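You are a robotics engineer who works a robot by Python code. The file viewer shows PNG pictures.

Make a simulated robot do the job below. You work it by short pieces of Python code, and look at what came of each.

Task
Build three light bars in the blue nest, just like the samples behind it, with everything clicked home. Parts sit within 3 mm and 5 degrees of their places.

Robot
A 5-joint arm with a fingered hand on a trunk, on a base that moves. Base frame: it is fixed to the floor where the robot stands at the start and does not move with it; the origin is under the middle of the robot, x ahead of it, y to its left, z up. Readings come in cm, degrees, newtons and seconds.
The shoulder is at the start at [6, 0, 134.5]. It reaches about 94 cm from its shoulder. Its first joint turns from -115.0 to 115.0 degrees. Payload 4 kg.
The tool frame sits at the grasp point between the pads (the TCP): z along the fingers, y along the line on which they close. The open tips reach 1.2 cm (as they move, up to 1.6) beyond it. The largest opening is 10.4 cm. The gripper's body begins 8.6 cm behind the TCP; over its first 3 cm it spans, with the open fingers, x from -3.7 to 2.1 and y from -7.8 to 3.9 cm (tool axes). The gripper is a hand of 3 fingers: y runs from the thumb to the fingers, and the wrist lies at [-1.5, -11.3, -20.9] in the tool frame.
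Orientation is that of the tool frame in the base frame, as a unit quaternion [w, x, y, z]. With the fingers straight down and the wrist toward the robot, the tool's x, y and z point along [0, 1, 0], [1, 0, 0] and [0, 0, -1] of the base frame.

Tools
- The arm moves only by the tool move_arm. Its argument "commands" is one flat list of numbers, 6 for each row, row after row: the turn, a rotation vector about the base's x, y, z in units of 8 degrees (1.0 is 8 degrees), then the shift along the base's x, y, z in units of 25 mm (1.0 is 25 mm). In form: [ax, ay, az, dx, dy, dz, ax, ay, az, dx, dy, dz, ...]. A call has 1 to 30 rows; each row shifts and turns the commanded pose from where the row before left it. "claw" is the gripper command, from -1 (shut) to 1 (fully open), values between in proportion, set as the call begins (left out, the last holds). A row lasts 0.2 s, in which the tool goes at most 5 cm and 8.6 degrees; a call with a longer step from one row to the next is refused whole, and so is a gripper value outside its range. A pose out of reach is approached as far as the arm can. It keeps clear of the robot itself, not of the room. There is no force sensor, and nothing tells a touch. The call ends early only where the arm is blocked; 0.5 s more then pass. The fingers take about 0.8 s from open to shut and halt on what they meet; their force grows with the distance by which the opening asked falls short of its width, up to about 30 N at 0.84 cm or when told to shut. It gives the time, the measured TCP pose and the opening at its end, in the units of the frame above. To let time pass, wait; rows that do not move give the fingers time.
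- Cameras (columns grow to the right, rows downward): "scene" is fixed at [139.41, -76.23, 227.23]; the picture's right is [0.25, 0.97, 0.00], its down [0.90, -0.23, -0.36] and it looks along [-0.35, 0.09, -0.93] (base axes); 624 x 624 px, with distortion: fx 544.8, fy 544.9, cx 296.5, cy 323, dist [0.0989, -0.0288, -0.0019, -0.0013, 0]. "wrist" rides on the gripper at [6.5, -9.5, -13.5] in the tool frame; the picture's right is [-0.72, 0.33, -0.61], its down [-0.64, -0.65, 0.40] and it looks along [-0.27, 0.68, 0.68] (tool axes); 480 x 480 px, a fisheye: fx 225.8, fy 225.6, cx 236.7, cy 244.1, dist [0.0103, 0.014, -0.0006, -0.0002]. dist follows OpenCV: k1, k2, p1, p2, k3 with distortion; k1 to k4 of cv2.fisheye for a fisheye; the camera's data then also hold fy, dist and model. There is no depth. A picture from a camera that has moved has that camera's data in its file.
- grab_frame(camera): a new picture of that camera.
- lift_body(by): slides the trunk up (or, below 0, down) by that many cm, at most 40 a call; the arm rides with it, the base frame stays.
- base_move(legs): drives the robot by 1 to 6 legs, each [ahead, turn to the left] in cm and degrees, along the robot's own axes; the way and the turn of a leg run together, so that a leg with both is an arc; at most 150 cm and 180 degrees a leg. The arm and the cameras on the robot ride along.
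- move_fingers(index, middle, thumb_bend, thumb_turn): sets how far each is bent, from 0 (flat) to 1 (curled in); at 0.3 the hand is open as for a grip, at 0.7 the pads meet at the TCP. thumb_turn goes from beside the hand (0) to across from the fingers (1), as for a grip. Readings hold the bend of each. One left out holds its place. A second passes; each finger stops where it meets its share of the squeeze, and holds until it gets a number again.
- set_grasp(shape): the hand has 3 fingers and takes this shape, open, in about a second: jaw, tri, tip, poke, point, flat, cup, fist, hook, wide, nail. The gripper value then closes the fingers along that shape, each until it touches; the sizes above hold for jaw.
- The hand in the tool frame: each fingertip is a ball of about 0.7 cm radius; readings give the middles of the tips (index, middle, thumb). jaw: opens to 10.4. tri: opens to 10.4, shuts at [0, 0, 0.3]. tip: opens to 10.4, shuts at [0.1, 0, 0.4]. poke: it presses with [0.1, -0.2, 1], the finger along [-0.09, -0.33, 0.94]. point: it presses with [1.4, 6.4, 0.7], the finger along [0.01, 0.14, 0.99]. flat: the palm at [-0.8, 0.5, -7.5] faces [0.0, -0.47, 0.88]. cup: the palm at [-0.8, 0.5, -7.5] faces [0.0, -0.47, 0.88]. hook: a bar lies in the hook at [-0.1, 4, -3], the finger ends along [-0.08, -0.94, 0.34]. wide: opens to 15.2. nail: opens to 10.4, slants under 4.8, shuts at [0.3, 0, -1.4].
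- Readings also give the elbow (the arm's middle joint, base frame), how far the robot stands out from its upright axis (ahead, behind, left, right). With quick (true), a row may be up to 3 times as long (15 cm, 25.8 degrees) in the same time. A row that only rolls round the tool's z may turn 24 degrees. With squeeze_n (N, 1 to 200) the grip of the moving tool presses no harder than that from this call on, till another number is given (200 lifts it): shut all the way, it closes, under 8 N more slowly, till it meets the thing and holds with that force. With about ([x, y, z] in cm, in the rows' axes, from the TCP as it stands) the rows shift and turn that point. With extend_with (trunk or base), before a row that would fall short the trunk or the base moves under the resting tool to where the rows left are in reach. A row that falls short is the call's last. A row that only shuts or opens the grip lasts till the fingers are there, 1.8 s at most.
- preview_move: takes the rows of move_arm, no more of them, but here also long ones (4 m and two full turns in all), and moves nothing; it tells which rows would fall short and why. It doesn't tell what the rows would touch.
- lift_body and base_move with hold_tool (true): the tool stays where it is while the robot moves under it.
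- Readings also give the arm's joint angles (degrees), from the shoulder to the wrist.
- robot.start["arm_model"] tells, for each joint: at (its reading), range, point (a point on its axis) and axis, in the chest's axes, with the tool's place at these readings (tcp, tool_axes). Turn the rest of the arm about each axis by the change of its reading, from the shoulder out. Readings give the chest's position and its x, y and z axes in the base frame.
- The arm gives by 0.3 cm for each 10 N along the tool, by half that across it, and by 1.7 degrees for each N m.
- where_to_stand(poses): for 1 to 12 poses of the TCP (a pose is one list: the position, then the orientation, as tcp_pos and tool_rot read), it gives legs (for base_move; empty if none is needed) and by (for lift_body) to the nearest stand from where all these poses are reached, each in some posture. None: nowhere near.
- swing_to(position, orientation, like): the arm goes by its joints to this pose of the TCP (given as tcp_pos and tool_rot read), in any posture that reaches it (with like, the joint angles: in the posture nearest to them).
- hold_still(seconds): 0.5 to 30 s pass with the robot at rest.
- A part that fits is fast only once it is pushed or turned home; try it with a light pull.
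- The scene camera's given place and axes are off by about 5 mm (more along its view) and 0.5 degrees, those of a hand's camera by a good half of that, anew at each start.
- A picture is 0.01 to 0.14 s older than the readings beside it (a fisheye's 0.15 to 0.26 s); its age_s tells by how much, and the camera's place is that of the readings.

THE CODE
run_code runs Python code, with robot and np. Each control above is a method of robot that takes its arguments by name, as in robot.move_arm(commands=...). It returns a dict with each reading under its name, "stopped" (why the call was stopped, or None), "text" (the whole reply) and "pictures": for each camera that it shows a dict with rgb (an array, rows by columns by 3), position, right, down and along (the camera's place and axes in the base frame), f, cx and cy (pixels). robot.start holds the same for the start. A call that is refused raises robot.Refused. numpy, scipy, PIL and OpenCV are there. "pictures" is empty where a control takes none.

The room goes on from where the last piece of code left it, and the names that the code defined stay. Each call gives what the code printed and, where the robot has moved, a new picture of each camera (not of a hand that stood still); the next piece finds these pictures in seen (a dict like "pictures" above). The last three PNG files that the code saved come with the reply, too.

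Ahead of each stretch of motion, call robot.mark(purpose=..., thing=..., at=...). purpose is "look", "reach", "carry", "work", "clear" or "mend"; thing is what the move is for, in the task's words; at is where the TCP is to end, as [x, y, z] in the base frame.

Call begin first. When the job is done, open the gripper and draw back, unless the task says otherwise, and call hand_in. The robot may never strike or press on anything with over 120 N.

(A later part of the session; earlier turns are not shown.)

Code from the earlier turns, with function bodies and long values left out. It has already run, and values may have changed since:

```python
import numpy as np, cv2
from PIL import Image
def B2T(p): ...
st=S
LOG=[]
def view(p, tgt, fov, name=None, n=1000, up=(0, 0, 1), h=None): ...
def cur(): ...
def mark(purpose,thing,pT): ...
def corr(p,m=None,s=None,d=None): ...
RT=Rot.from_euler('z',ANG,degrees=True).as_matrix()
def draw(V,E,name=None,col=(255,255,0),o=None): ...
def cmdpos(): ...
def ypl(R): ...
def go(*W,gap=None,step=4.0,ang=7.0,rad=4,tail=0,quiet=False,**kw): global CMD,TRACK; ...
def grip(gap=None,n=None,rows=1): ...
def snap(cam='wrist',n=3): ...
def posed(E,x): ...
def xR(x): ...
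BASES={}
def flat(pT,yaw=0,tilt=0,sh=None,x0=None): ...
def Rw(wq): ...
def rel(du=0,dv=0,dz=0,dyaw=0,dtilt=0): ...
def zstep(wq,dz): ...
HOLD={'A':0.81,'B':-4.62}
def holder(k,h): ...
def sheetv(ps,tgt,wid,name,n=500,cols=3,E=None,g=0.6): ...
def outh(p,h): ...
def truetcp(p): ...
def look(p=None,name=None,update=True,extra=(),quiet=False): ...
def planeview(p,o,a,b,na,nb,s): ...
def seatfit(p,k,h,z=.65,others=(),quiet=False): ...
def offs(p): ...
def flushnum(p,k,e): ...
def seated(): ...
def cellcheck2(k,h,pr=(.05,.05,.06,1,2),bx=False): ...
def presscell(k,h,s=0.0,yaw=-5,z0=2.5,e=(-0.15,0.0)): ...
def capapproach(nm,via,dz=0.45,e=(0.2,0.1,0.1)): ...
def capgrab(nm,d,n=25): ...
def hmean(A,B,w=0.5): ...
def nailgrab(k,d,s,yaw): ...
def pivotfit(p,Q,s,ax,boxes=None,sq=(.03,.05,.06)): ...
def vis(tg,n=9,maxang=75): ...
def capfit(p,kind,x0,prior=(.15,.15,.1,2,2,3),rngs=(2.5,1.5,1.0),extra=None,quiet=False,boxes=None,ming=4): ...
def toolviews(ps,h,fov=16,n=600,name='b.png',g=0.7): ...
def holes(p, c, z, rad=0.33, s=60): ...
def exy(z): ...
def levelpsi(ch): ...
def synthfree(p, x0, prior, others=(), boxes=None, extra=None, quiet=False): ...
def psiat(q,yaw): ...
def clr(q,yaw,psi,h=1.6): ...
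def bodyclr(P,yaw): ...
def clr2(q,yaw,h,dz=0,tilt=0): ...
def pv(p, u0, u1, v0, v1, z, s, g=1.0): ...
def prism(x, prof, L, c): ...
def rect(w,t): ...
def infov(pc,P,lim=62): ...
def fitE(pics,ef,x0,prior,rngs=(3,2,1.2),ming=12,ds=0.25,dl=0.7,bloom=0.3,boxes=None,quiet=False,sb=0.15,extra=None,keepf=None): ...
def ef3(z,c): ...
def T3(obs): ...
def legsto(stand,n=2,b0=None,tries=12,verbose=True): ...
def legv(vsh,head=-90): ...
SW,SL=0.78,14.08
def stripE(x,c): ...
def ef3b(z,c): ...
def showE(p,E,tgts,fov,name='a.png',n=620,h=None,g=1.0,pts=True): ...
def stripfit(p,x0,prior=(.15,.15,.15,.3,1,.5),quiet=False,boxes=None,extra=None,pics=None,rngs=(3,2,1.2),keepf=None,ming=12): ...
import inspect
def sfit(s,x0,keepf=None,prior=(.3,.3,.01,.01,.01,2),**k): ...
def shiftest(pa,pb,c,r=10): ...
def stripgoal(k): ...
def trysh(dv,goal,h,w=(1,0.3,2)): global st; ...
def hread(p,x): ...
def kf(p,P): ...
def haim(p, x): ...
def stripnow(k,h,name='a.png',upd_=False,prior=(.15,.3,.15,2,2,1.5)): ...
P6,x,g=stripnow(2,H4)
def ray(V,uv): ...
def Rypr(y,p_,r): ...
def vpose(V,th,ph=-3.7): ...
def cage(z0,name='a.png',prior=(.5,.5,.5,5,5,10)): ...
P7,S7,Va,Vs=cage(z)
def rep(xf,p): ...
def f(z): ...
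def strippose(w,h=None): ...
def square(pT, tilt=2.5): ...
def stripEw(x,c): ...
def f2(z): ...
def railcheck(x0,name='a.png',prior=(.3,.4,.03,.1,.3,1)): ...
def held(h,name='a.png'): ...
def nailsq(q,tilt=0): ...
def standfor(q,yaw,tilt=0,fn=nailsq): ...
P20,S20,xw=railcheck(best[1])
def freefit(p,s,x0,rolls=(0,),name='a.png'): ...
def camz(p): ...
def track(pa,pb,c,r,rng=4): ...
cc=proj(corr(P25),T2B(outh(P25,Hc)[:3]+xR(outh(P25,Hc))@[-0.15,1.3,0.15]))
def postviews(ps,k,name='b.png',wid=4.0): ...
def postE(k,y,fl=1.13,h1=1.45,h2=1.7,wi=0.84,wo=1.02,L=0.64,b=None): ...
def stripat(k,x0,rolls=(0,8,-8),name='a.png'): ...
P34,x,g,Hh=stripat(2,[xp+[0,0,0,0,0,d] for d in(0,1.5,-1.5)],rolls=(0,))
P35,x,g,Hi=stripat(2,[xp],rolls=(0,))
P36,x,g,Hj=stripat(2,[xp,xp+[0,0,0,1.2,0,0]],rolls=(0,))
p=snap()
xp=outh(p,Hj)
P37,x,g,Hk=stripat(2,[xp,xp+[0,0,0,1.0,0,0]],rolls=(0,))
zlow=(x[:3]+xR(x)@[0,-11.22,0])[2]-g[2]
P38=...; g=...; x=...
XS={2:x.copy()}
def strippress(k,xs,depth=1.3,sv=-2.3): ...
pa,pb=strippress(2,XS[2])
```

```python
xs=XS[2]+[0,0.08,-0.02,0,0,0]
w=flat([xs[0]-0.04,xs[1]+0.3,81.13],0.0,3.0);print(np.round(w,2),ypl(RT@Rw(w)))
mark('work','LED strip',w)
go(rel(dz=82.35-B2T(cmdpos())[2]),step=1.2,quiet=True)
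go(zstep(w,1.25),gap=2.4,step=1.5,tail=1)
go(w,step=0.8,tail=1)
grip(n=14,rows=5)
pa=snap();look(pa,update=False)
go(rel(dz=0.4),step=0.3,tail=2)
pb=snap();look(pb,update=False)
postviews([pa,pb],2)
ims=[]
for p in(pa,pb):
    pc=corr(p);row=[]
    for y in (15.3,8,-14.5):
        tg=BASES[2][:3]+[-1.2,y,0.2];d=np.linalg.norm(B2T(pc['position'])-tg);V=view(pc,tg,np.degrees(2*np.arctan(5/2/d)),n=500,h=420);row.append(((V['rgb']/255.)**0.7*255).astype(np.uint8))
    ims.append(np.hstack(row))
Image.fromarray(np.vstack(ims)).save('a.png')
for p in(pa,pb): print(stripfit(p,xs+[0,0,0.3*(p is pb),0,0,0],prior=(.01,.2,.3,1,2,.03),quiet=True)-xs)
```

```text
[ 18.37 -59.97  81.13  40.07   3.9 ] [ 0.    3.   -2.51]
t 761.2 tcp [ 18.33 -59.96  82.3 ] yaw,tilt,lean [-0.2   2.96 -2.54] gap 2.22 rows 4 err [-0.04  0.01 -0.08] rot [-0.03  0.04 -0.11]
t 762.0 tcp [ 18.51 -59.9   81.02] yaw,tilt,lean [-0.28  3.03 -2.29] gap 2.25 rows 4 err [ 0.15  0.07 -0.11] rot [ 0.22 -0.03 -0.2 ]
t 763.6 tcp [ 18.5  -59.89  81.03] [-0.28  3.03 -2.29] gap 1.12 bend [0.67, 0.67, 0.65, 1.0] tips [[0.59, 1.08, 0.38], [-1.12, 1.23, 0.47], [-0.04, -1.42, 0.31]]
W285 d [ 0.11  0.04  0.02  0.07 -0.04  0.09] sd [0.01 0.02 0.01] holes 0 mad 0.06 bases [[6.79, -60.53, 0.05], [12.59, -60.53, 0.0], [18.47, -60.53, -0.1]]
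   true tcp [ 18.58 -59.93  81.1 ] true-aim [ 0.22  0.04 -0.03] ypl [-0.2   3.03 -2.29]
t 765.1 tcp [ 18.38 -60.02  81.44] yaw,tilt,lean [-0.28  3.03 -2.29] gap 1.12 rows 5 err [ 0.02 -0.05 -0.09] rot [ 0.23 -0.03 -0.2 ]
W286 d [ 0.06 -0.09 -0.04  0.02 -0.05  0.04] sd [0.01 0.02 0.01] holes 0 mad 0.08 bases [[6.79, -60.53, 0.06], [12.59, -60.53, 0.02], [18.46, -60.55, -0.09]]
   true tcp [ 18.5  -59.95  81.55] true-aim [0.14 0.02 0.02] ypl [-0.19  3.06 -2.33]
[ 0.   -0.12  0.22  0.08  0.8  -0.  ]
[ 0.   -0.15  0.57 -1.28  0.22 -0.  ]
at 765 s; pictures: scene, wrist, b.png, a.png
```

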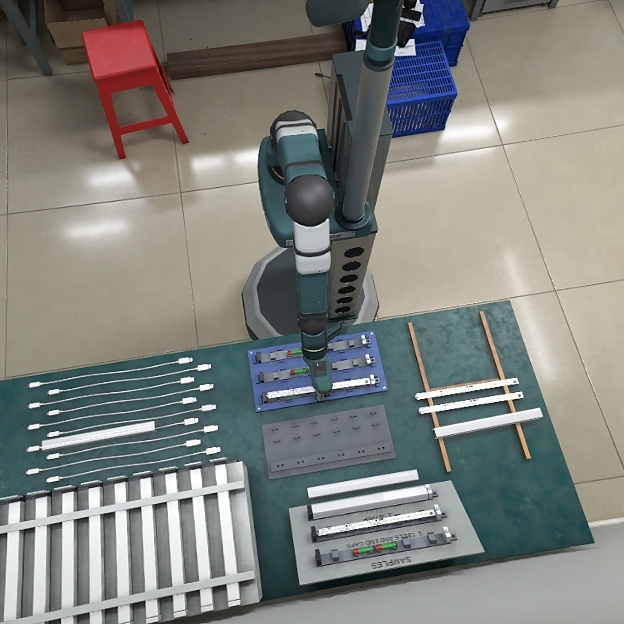

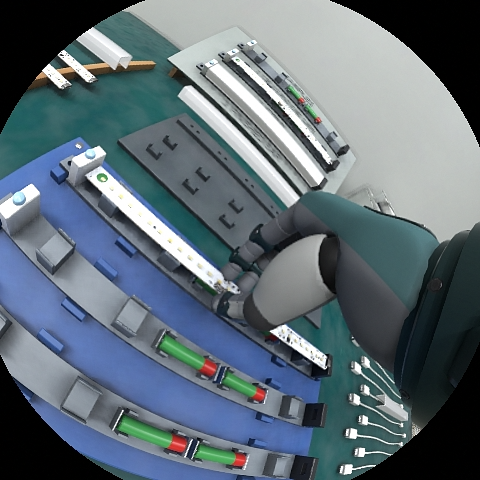

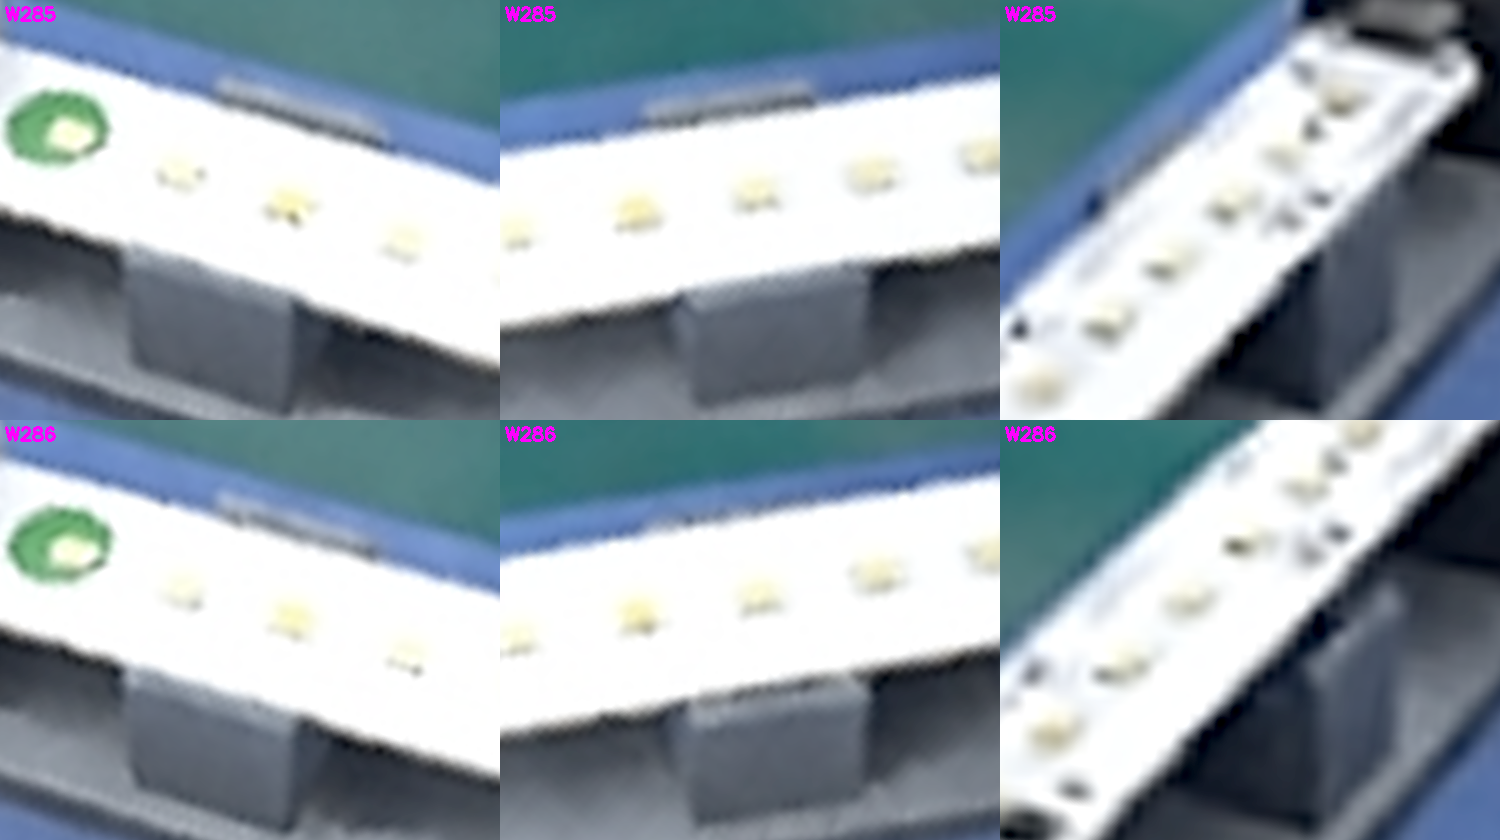

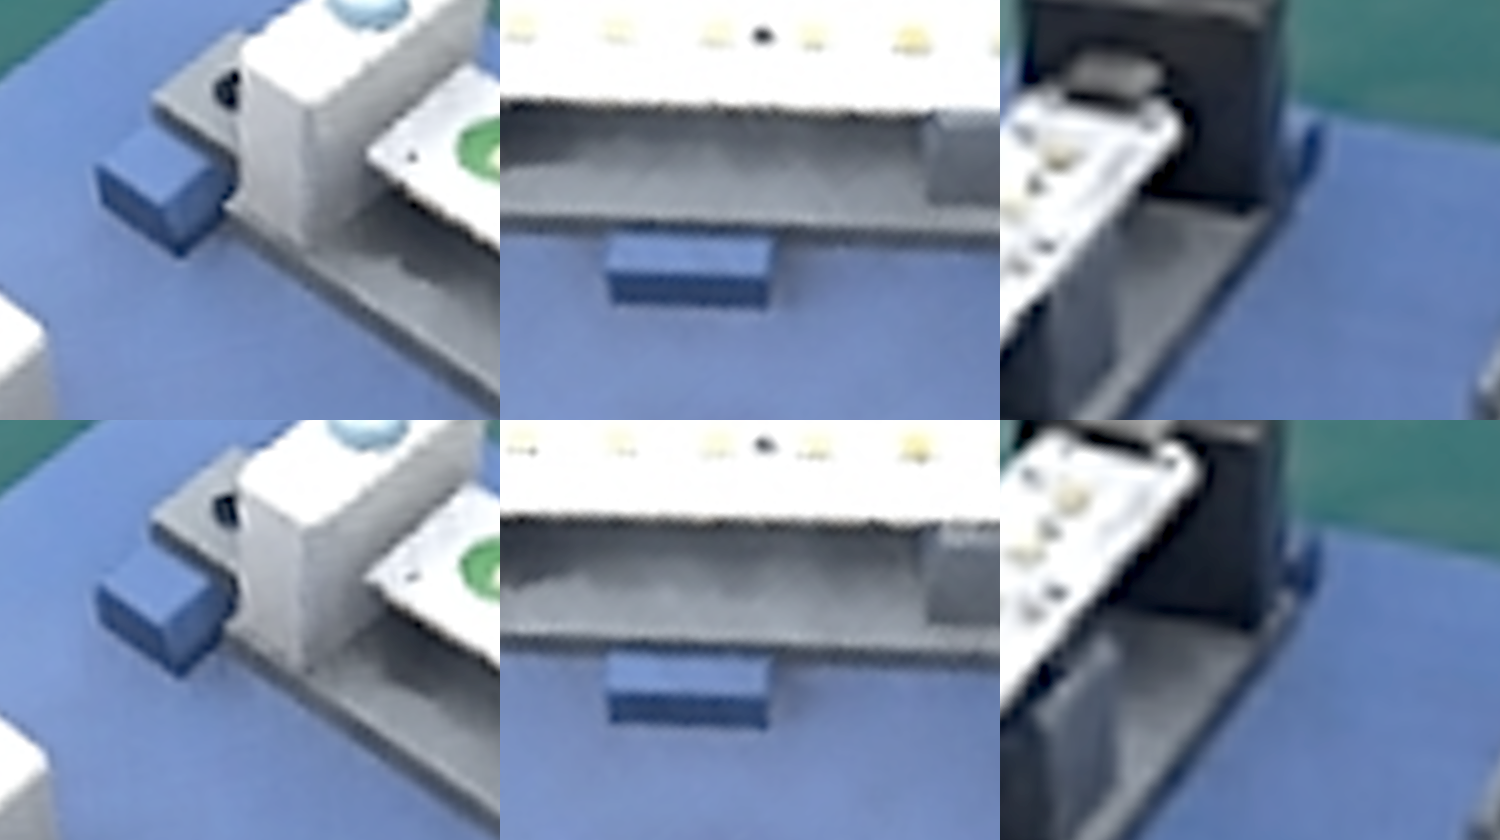

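```python
PA,PB=pa,pb
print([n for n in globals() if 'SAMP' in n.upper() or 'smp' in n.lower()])
tg=np.array([54.,-53,84]);vv=vis(tg,14,70);print(vv)
G={p['id']:p for p in LOG}
ims=[]
for r,i,a,c in vv[:6]:
    V=view(corr(G[i]),tg,np.degrees(2*np.arctan(19/r)),n=900,h=400);o=V['rgb'].copy();cv2.putText(o,i,(5,20),0,0.6,(255,0,255),2);ims.append(o)
Image.fromarray(np.vstack([np.hstack(ims[i:i+2]) for i in(0,2,4)])).save('a.png')
s=snap('scene',n=12);V=view(corr(s),np.array([54.,-53,83]),16,n=1500,h=900);Image.fromarray(V['rgb'][::-1,::-1]).save('b.png')
```

```text
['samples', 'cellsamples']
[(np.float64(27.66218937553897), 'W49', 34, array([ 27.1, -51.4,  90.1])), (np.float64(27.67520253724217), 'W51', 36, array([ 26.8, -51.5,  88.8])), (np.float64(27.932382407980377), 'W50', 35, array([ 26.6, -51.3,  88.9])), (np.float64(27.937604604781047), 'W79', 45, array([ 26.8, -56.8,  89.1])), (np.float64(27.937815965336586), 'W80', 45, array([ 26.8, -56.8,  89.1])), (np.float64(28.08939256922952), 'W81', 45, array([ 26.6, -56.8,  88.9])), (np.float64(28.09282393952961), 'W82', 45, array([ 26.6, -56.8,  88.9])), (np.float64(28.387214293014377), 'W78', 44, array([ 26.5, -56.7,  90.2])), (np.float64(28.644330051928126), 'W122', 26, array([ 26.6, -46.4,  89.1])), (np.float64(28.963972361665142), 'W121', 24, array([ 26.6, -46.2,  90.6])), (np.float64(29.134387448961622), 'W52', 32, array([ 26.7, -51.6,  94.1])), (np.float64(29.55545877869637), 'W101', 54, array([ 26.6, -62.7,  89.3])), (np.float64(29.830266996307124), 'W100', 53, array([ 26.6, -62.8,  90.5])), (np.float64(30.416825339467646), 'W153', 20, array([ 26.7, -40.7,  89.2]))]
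at 765 s; pictures: a.png, b.png
```

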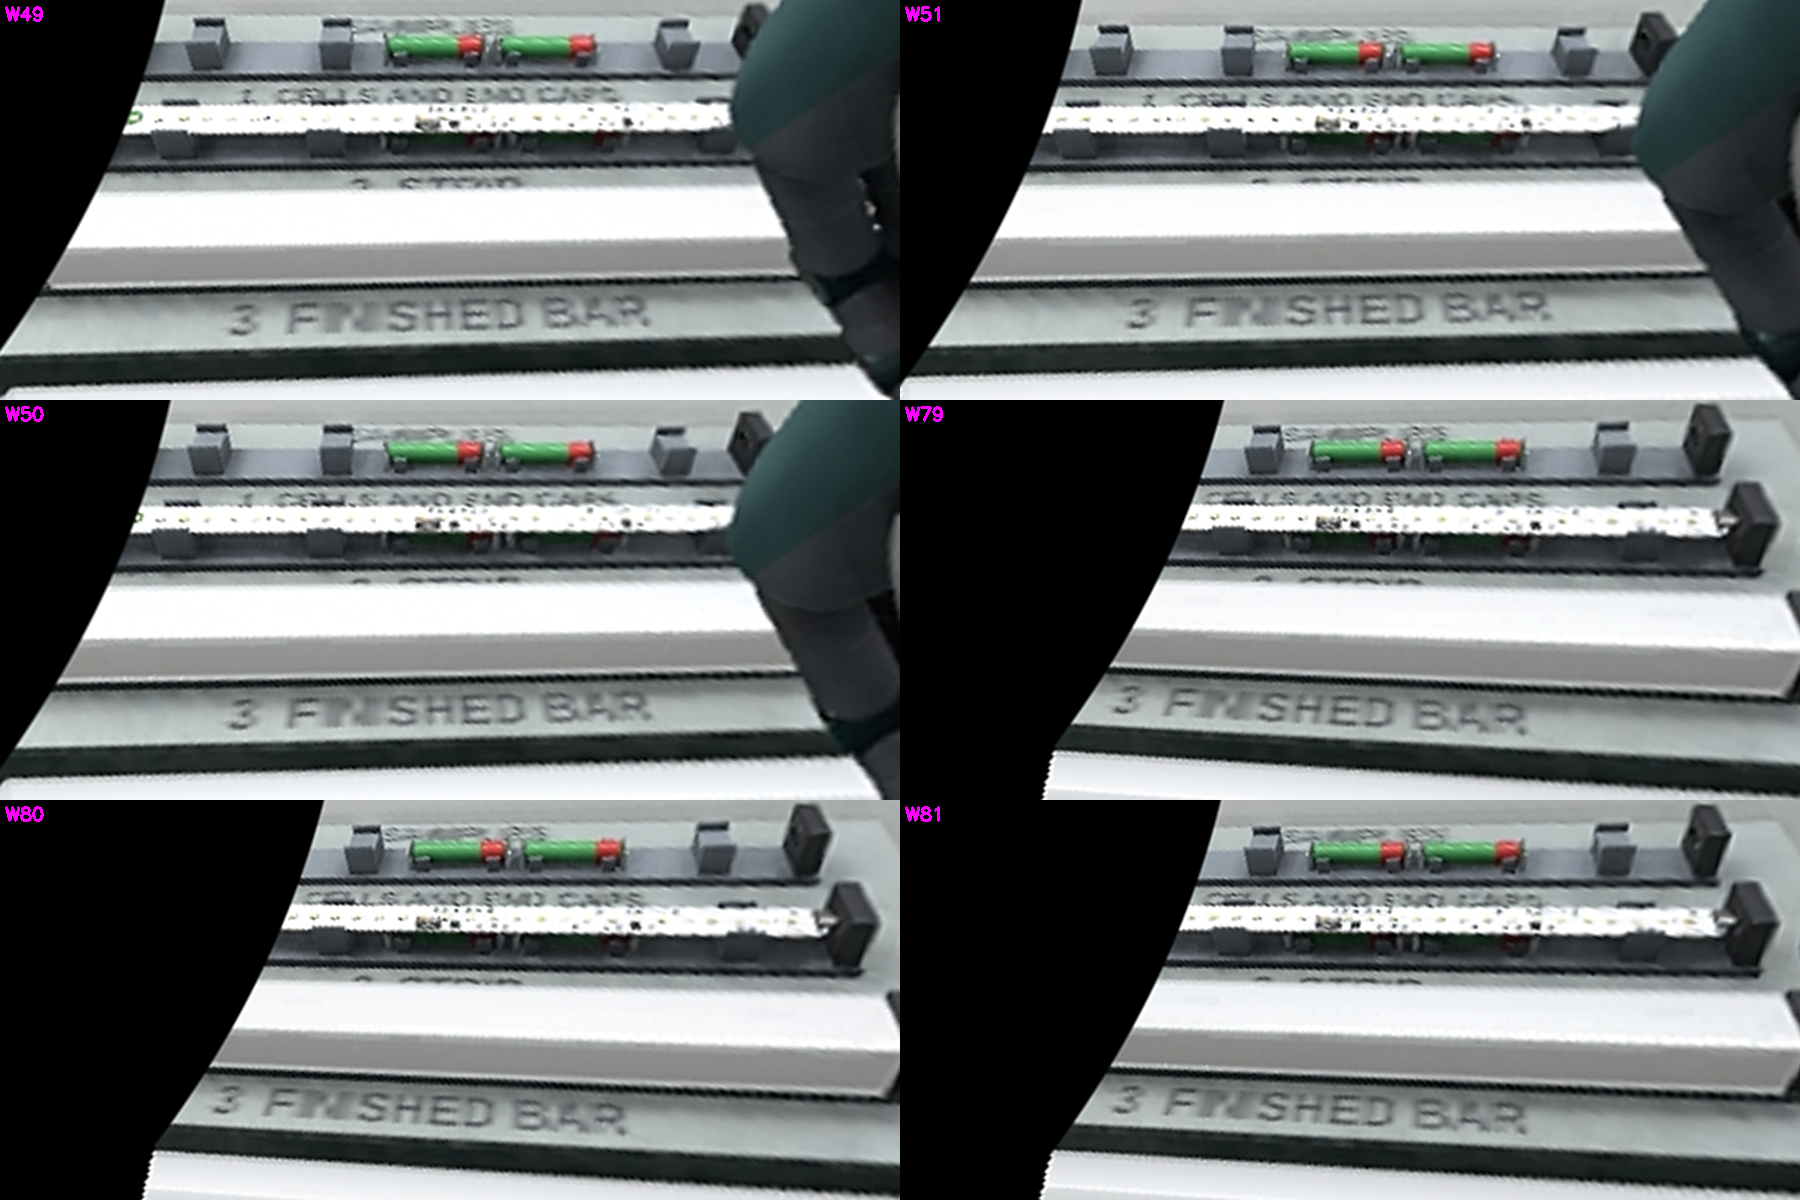

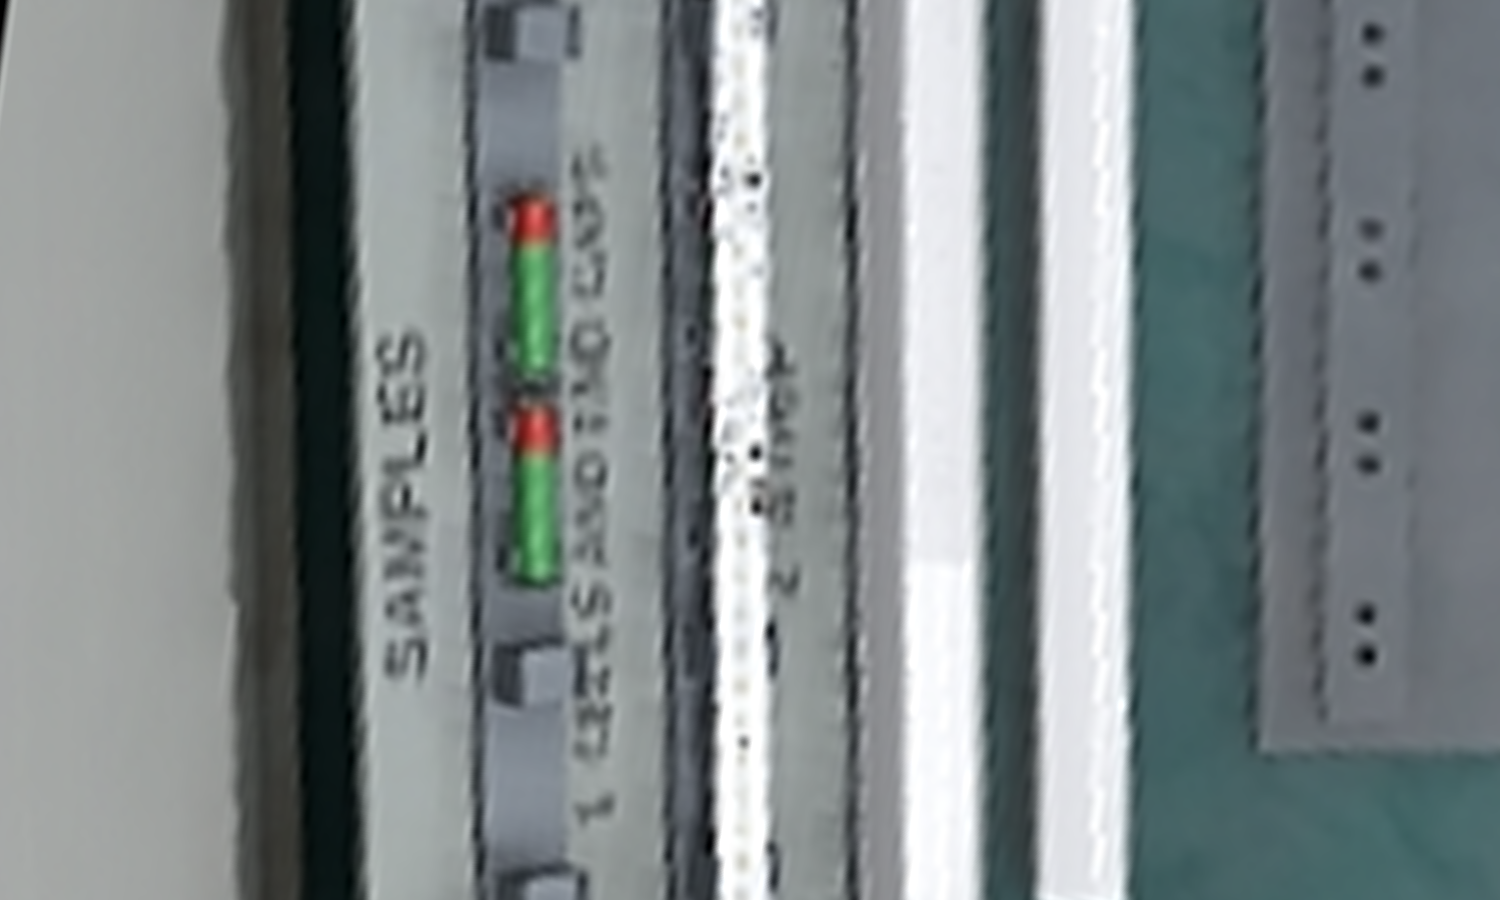

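```python
def tri(rays):
    A=sum(np.eye(3)-np.outer(d,d) for c,d in rays);b=sum((np.eye(3)-np.outer(d,d))@c for c,d in rays);return np.linalg.solve(A,b)
V49=view(corr(G['W49']),tg,np.degrees(2*np.arctan(19/vv[0][0])),n=900,h=400);V79=view(corr(G['W79']),tg,np.degrees(2*np.arctan(19/vv[3][0])),n=900,h=400);Vs=view(corr(s),np.array([54.,-53,83]),16,n=1500,h=900)
chip=tri([ray(V49,(454,123)),ray(V79,(455,124)),ray(Vs,(1499-755,899-453))]);chip2=tri([ray(V49,(628,122)),ray(V79,(635,125)),ray(Vs,(1499-753,899-180))]);print(chip,chip2)
# the same chips on my strip, in strip coordinates
xa=stripfit(P20,np.array([18.22,-20.42,79.18,0,0,-6.6]),quiet=True,prior=(.3,.4,.03,.1,.3,1))
def rect_(p,x,z=0.08,u0=-2,u1=2,v0=-16,v1=16,s=50):
    R_=xR(x);im=planeview(p,x[:3]+R_@[u1,v1,z],-R_[:,1],-R_[:,0],v1-v0,u1-u0,s).copy()
    for v in range(int(np.ceil(v0)),int(v1)+1):
        X=int((v1-v)*s);cv2.line(im,(X,0),(X,10),(255,0,255),1);cv2.line(im,(X,im.shape[0]-10),(X,im.shape[0]),(255,0,255),1);cv2.putText(im,str(v),(X-8,24),0,0.4,(255,0,255),1)
    cv2.putText(im,p['id'],(5,im.shape[0]-14),0,0.5,(255,255,0),1);return im
xs0=np.r_[chip+[0.3,0.1,0.1],0,-15,0]
pics=[G[i] for i in('W49','W79','W81','W122','W153','W101')]+[s]
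xS=fitE(pics,stripE,xs0,(.5,.3,.5,2,5,2),bloom=0.2,sb=0.15,rngs=(3,2,1.5))
ims=[rect_(P20,xa),rect_(P38,XS[2])]+[rect_(p,xS) for p in(G['W79'],G['W122'],G['W153'],G['W101'],s)]
Image.fromarray(np.vstack(ims)).save('a.png')
```

```text
[ 53.86 -53.3   87.2 ] [ 53.91 -60.53  87.21]
fit [ 54.24 -53.16  87.42   0.05 -30.93  -0.13] 
 sd [0.01 0.02 0.   0.03 0.71 0.07] bloom [ 0.31  0.22  0.19  0.22  0.21  0.27 -0.12] n [72, 61, 62, 68, 50, 45, 86] mad 0.18
at 765 s; pictures: a.png
```

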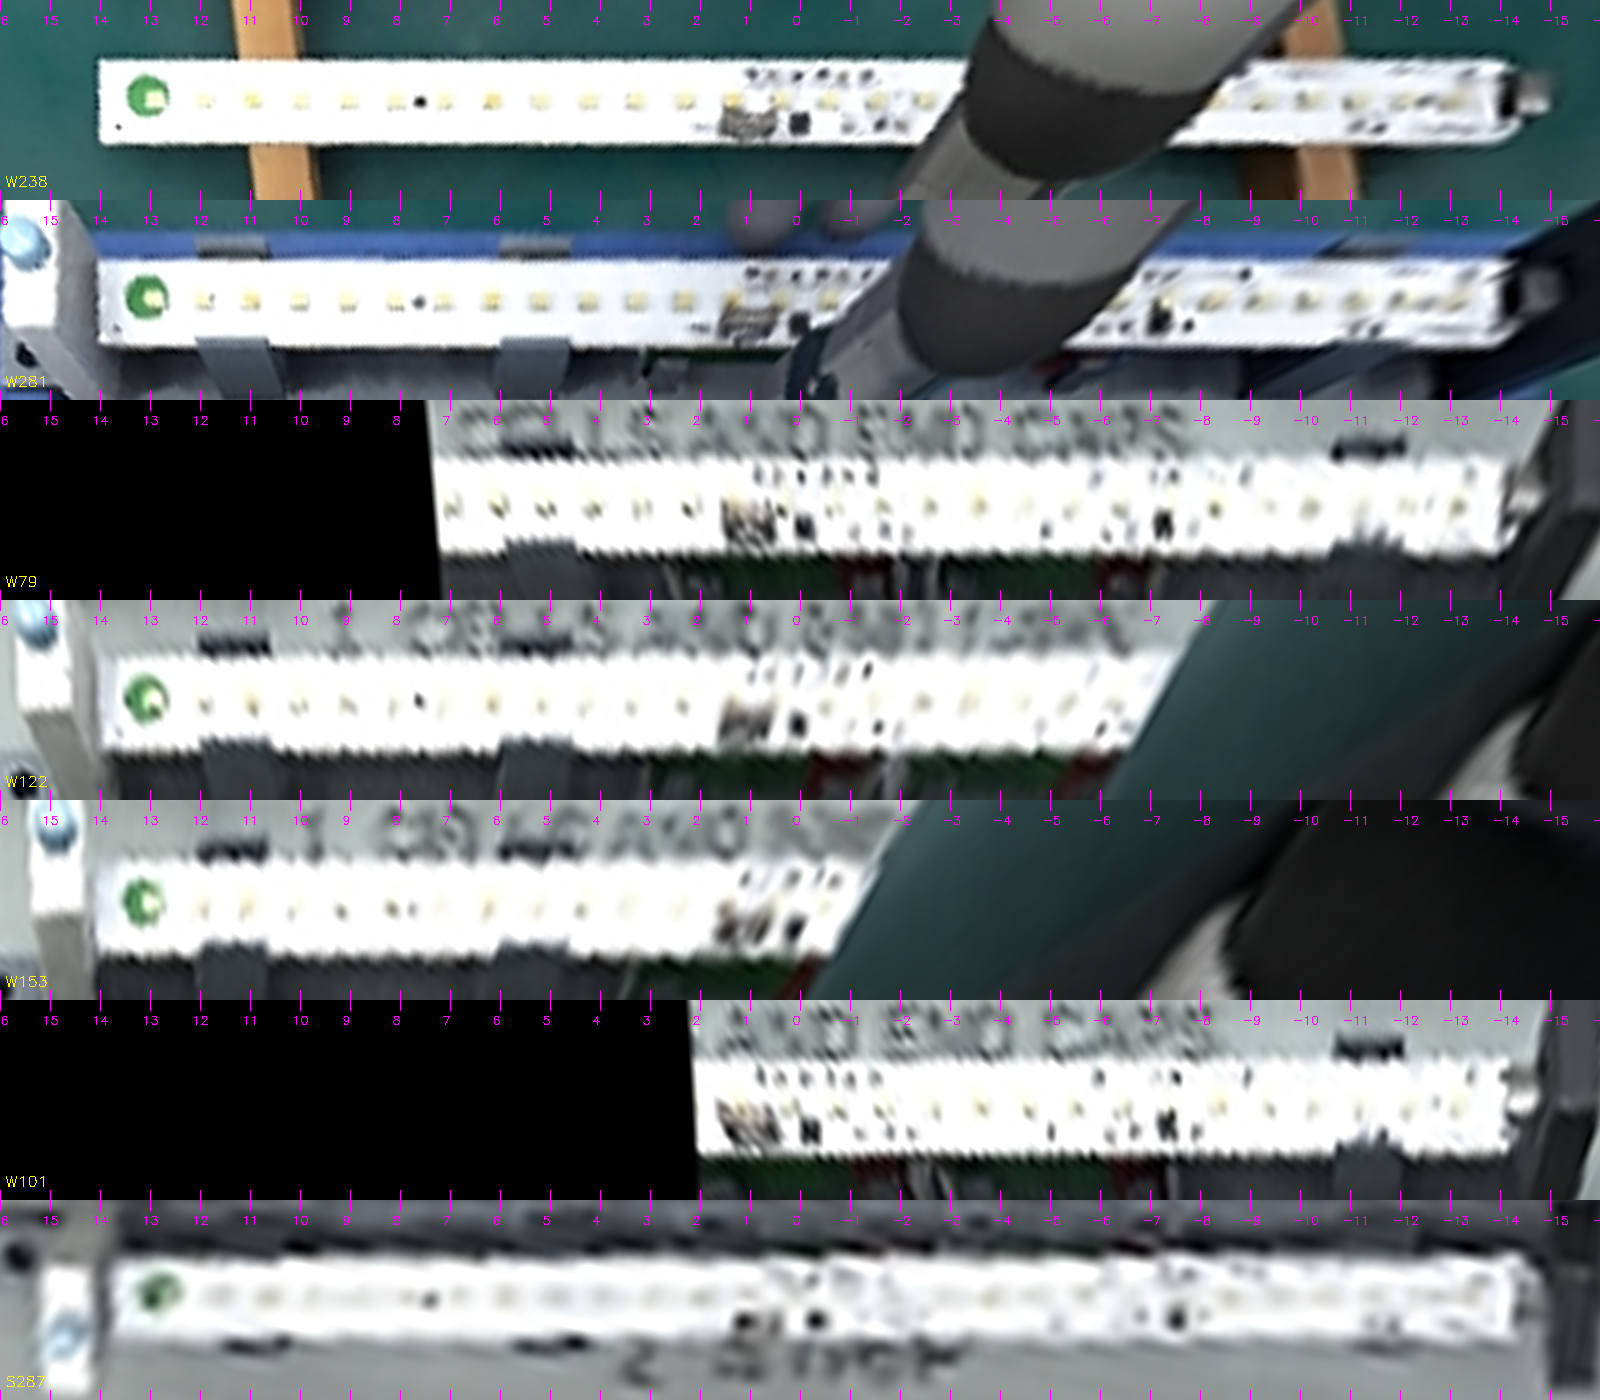

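```python
def postsfor(x,dz):
    b=np.r_[x[:3]+xR(x)@[0,-0.22,-dz],x[3:]];E=[postE(0,y,h2=1.58,wo=1.02,b=b) for y in(11.58,5.57,-11.05)]
    E.append(posed(np.array([[[-1.3,-14,0],[-1.3,14,0]],[[-SW,-14,dz+.08],[-SW,14,dz+.08]],[[SW,-14,dz+.08],[SW,14,dz+.08]],[[-SW,-14,dz-.08],[-SW,14,dz-.08]]]),b));return np.vstack(E),b
ims=[]
for i,y in(('W122',11.36),('W122',5.35),('W79',5.35),('W101',-11.3)):
    p=G[i];xl=stripfit(p,xS,prior=(.001,.001,.1,.2,.001,.001),quiet=True);print(i,xl-xS);E,b=postsfor(xl,1.27)
    pc=corr(p);t_=xl[:3]+xR(xl)@[0,y,-0.4];d=np.linalg.norm(B2T(pc['position'])-t_);V=view(pc,t_,np.degrees(2*np.arctan(4/2/d)),n=450);o=((V['rgb']/255.)**0.7*255).astype(np.uint8);ims.append(np.vstack([o,draw(V,E,o=o.copy(),col=(255,0,255))]))
Image.fromarray(np.hstack(ims)).save('a.png')
ims=[]
for p,y in((P38,11.36),(P38,5.35),(G['W284'],11.36),(G['W284'],5.35)):
    xl=stripfit(p,XS[2]*[1,1,1,1,0,1],prior=(.001,.2,.1,.2,.001,.001),quiet=True);print(p['id'],xl);E,b=postsfor(xl,1.27)
    pc=corr(p);t_=xl[:3]+xR(xl)@[0,y,-0.4];d=np.linalg.norm(B2T(pc['position'])-t_);V=view(pc,t_,np.degrees(2*np.arctan(4/2/d)),n=450);o=((V['rgb']/255.)**0.7*255).astype(np.uint8);ims.append(np.vstack([o,draw(V,E,o=o.copy(),col=(255,0,255))]))
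Image.fromarray(np.hstack(ims)).save('b.png')
```

```text
W122 [ 0.   -0.    0.03 -0.06 -0.   -0.  ]
W122 [ 0.   -0.    0.03 -0.06 -0.   -0.  ]
W79 [-0.    0.   -0.01 -0.04 -0.    0.  ]
W101 [-0.    0.   -0.03 -0.05 -0.    0.  ]
W281 [ 18.41 -60.33  80.7   -0.03   0.     0.04]
W281 [ 18.41 -60.33  80.7   -0.03   0.     0.04]
W284 [ 18.41 -60.26  80.68  -0.01   0.     0.04]
W284 [ 18.41 -60.26  80.68  -0.01   0.     0.04]
at 765 s; pictures: a.png, b.png
```

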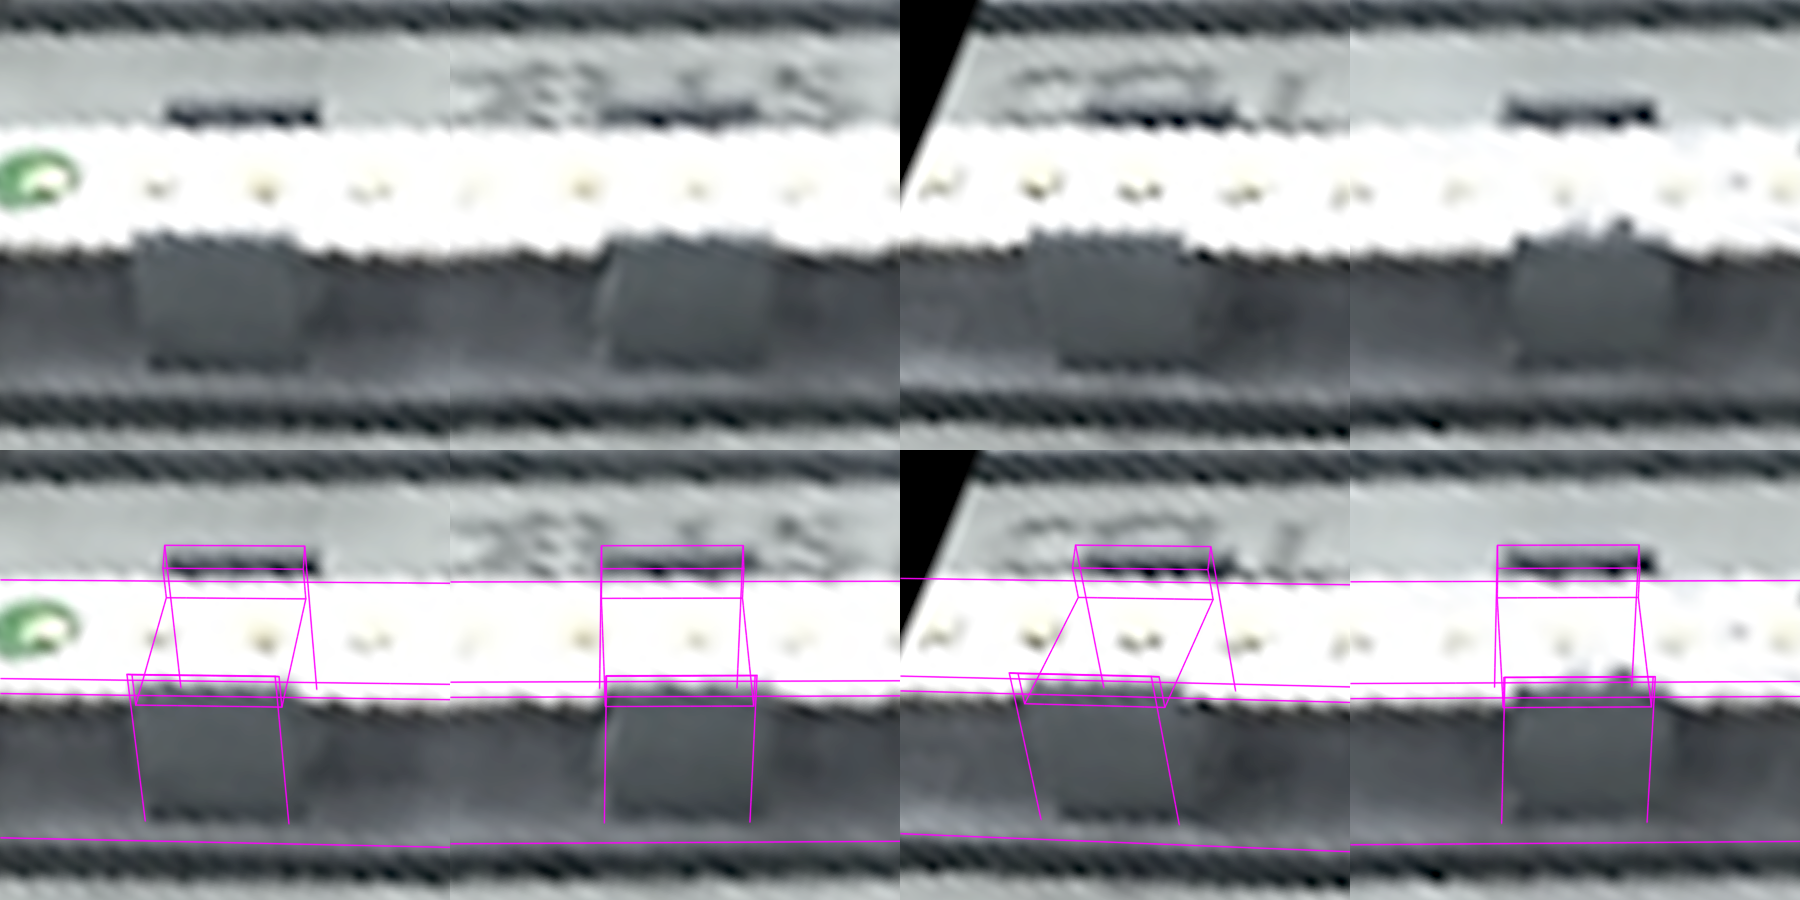

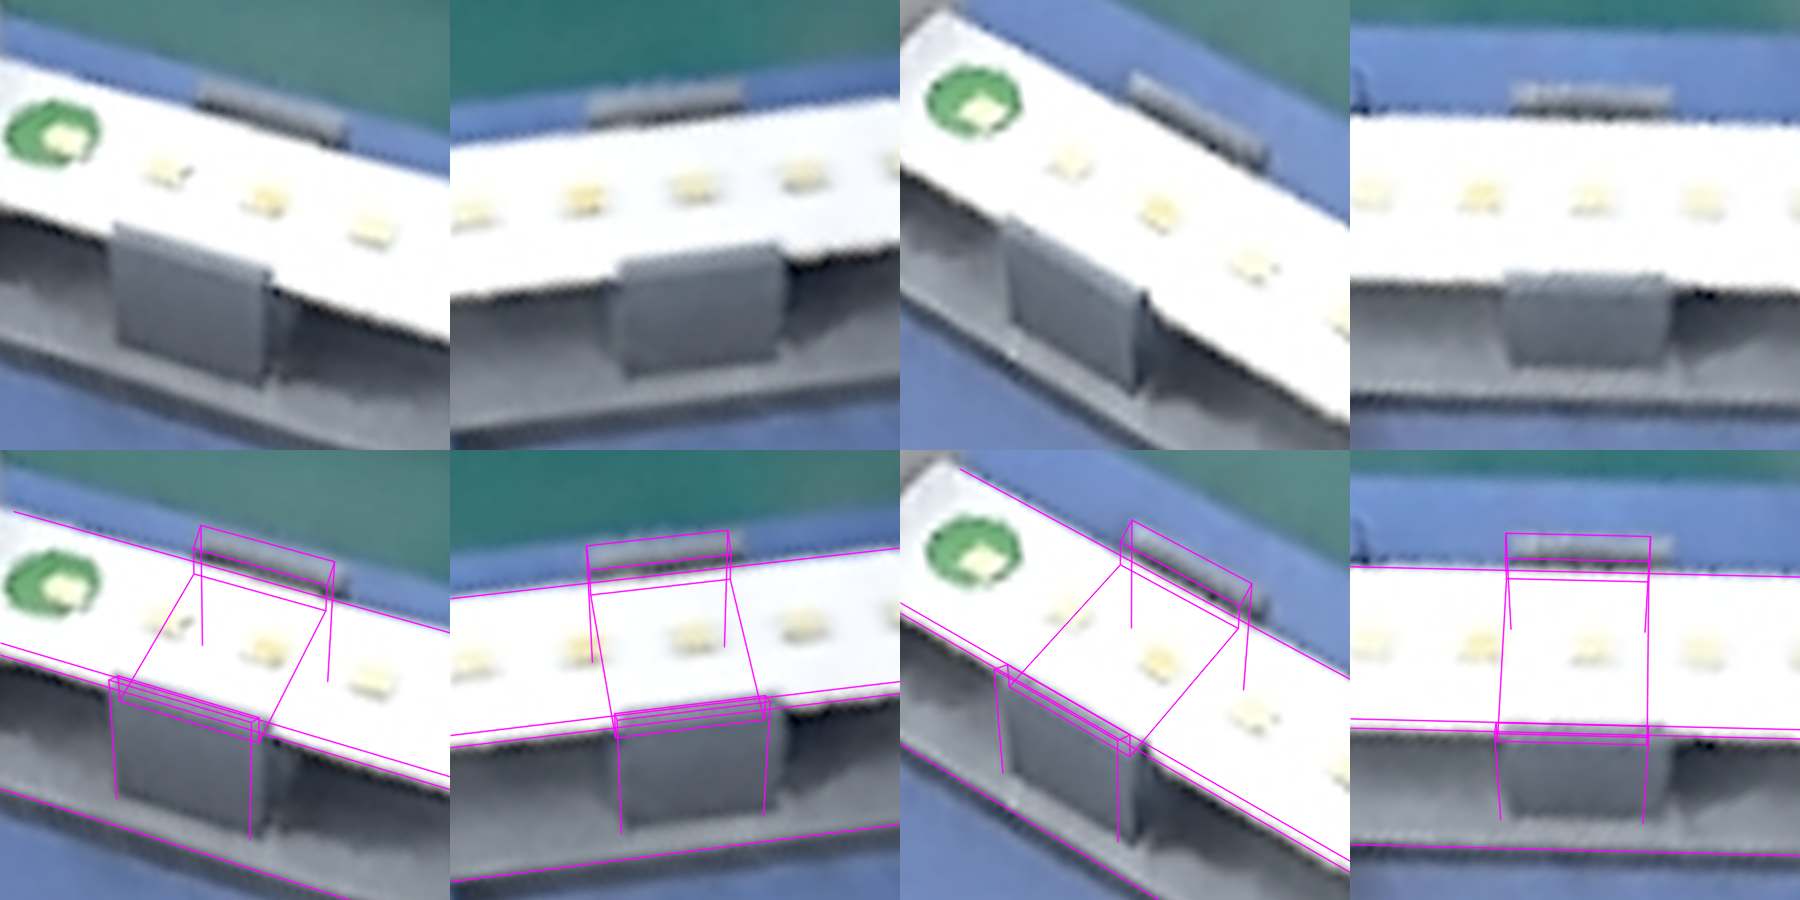

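```python
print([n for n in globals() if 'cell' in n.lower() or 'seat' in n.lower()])
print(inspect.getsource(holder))
for p in LOG:
    if p['id'][0]=='W' and 64<=int(p['id'][1:])<=77: print(p['id'],p['st']['clock'],B2T(p['st']['tcp_pos']),p['st']['finger_gap'],p['st']['shape'])
```

```text
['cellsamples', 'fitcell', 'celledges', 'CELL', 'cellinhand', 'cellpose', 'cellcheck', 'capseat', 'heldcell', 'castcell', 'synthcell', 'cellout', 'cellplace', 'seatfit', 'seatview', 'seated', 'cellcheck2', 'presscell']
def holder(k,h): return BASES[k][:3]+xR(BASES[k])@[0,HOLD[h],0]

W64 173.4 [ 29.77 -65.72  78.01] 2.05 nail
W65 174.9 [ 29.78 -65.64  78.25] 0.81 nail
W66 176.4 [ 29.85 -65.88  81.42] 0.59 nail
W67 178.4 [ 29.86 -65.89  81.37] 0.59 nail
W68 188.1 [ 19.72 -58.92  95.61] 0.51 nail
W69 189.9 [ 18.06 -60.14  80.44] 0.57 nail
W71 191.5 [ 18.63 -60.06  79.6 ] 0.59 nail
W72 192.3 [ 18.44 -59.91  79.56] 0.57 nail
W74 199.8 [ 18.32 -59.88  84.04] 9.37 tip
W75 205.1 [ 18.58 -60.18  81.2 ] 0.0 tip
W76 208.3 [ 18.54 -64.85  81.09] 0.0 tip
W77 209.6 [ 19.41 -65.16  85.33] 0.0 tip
at 765 s; pictures: none, as the robot has not moved
```

```python
print(HOLD)
for i in('W74','W75','W76','W77'):
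    try: print(i,seatfit(G[i],2,'A'))
    except Exception as e: print(i,e)
sheetv([G[i] for i in('W74','W75','W76','W77')]+[P6,P7],holder(2,'A')+[0,0,0.6],7,'a.png',n=500)
```

```text
{'A': 0.81, 'B': -4.62}
2 A off [0.04 0.03 0.94] yaw -90.4  red end 1.20 green end 0.69
W74 [ 18.45 -59.73  80.37 -90.35   6.86]
2 A off [ 0.01 -0.    0.53] yaw -90.2  red end 0.58 green end 0.48
W75 [ 18.42 -59.77  79.96 -90.19   1.28]
2 A off [0.04 0.02 0.45] yaw -91.9  red end 0.47 green end 0.44
W76 [ 18.45 -59.75  79.88 -91.91   0.48]
2 A off [0.05 0.01 0.43] yaw -91.1  red end 0.44 green end 0.42
W77 [ 18.46 -59.75  79.86 -91.07   0.23]
at 765 s; pictures: a.png
```

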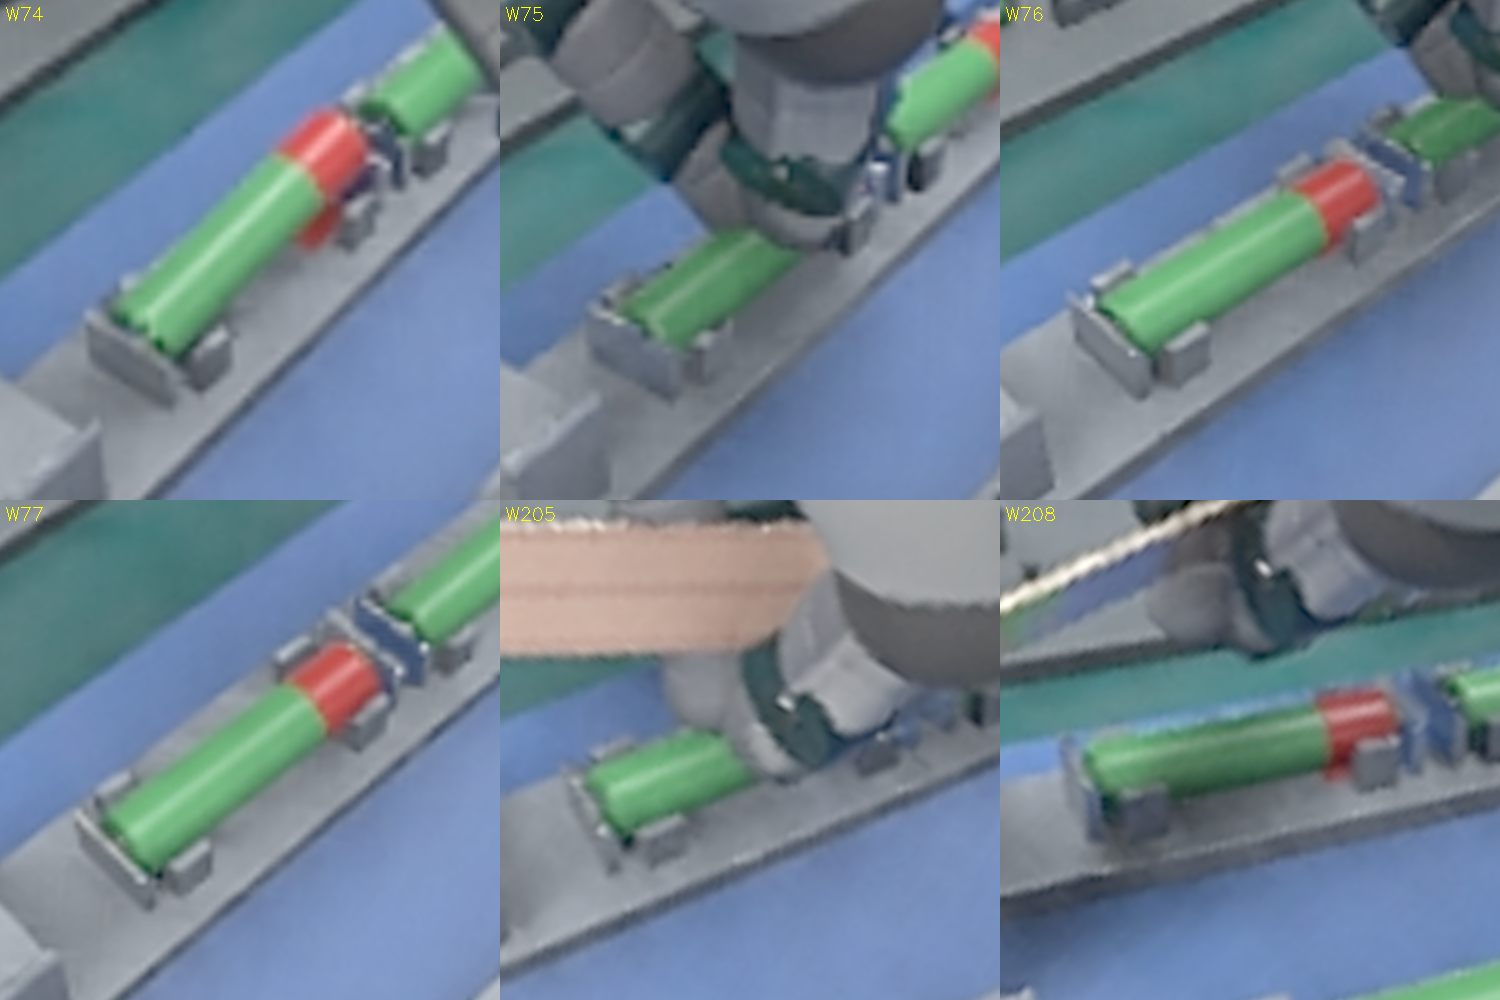

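```python
P39,x,g,Hl=stripat(2,[xs+[0.05,-0.1,0.55,-1.3,0,0]],rolls=(0,))
```

```text
n 129 bloom [0.15 0.13] centre [ 18.45 -60.28  81.18] yaw,pitch,roll [-0.58 -2.14  1.31] 
 in hand [-0.32 -0.07  0.37] edges [[-0.32, -0.85, 0.31], [-0.32, 0.71, 0.43]] tips [[0.59, 1.08, 0.38], [-1.12, 1.23, 0.47], [-0.04, -1.42, 0.31]] gap 1.12 hand [-0.19  3.06 -2.33]
base [ 18.47 -60.54  79.43   0.     0.    -0.09] err [-0.02  0.09  0.54 -2.14  1.32 -0.51]
  at post -11.05 [-0.11  0.1   0.96]
  at post 5.57 [0.03 0.09 0.34]
  at post 11.58 [0.08 0.08 0.12]
at 765 s; pictures: a.png
```

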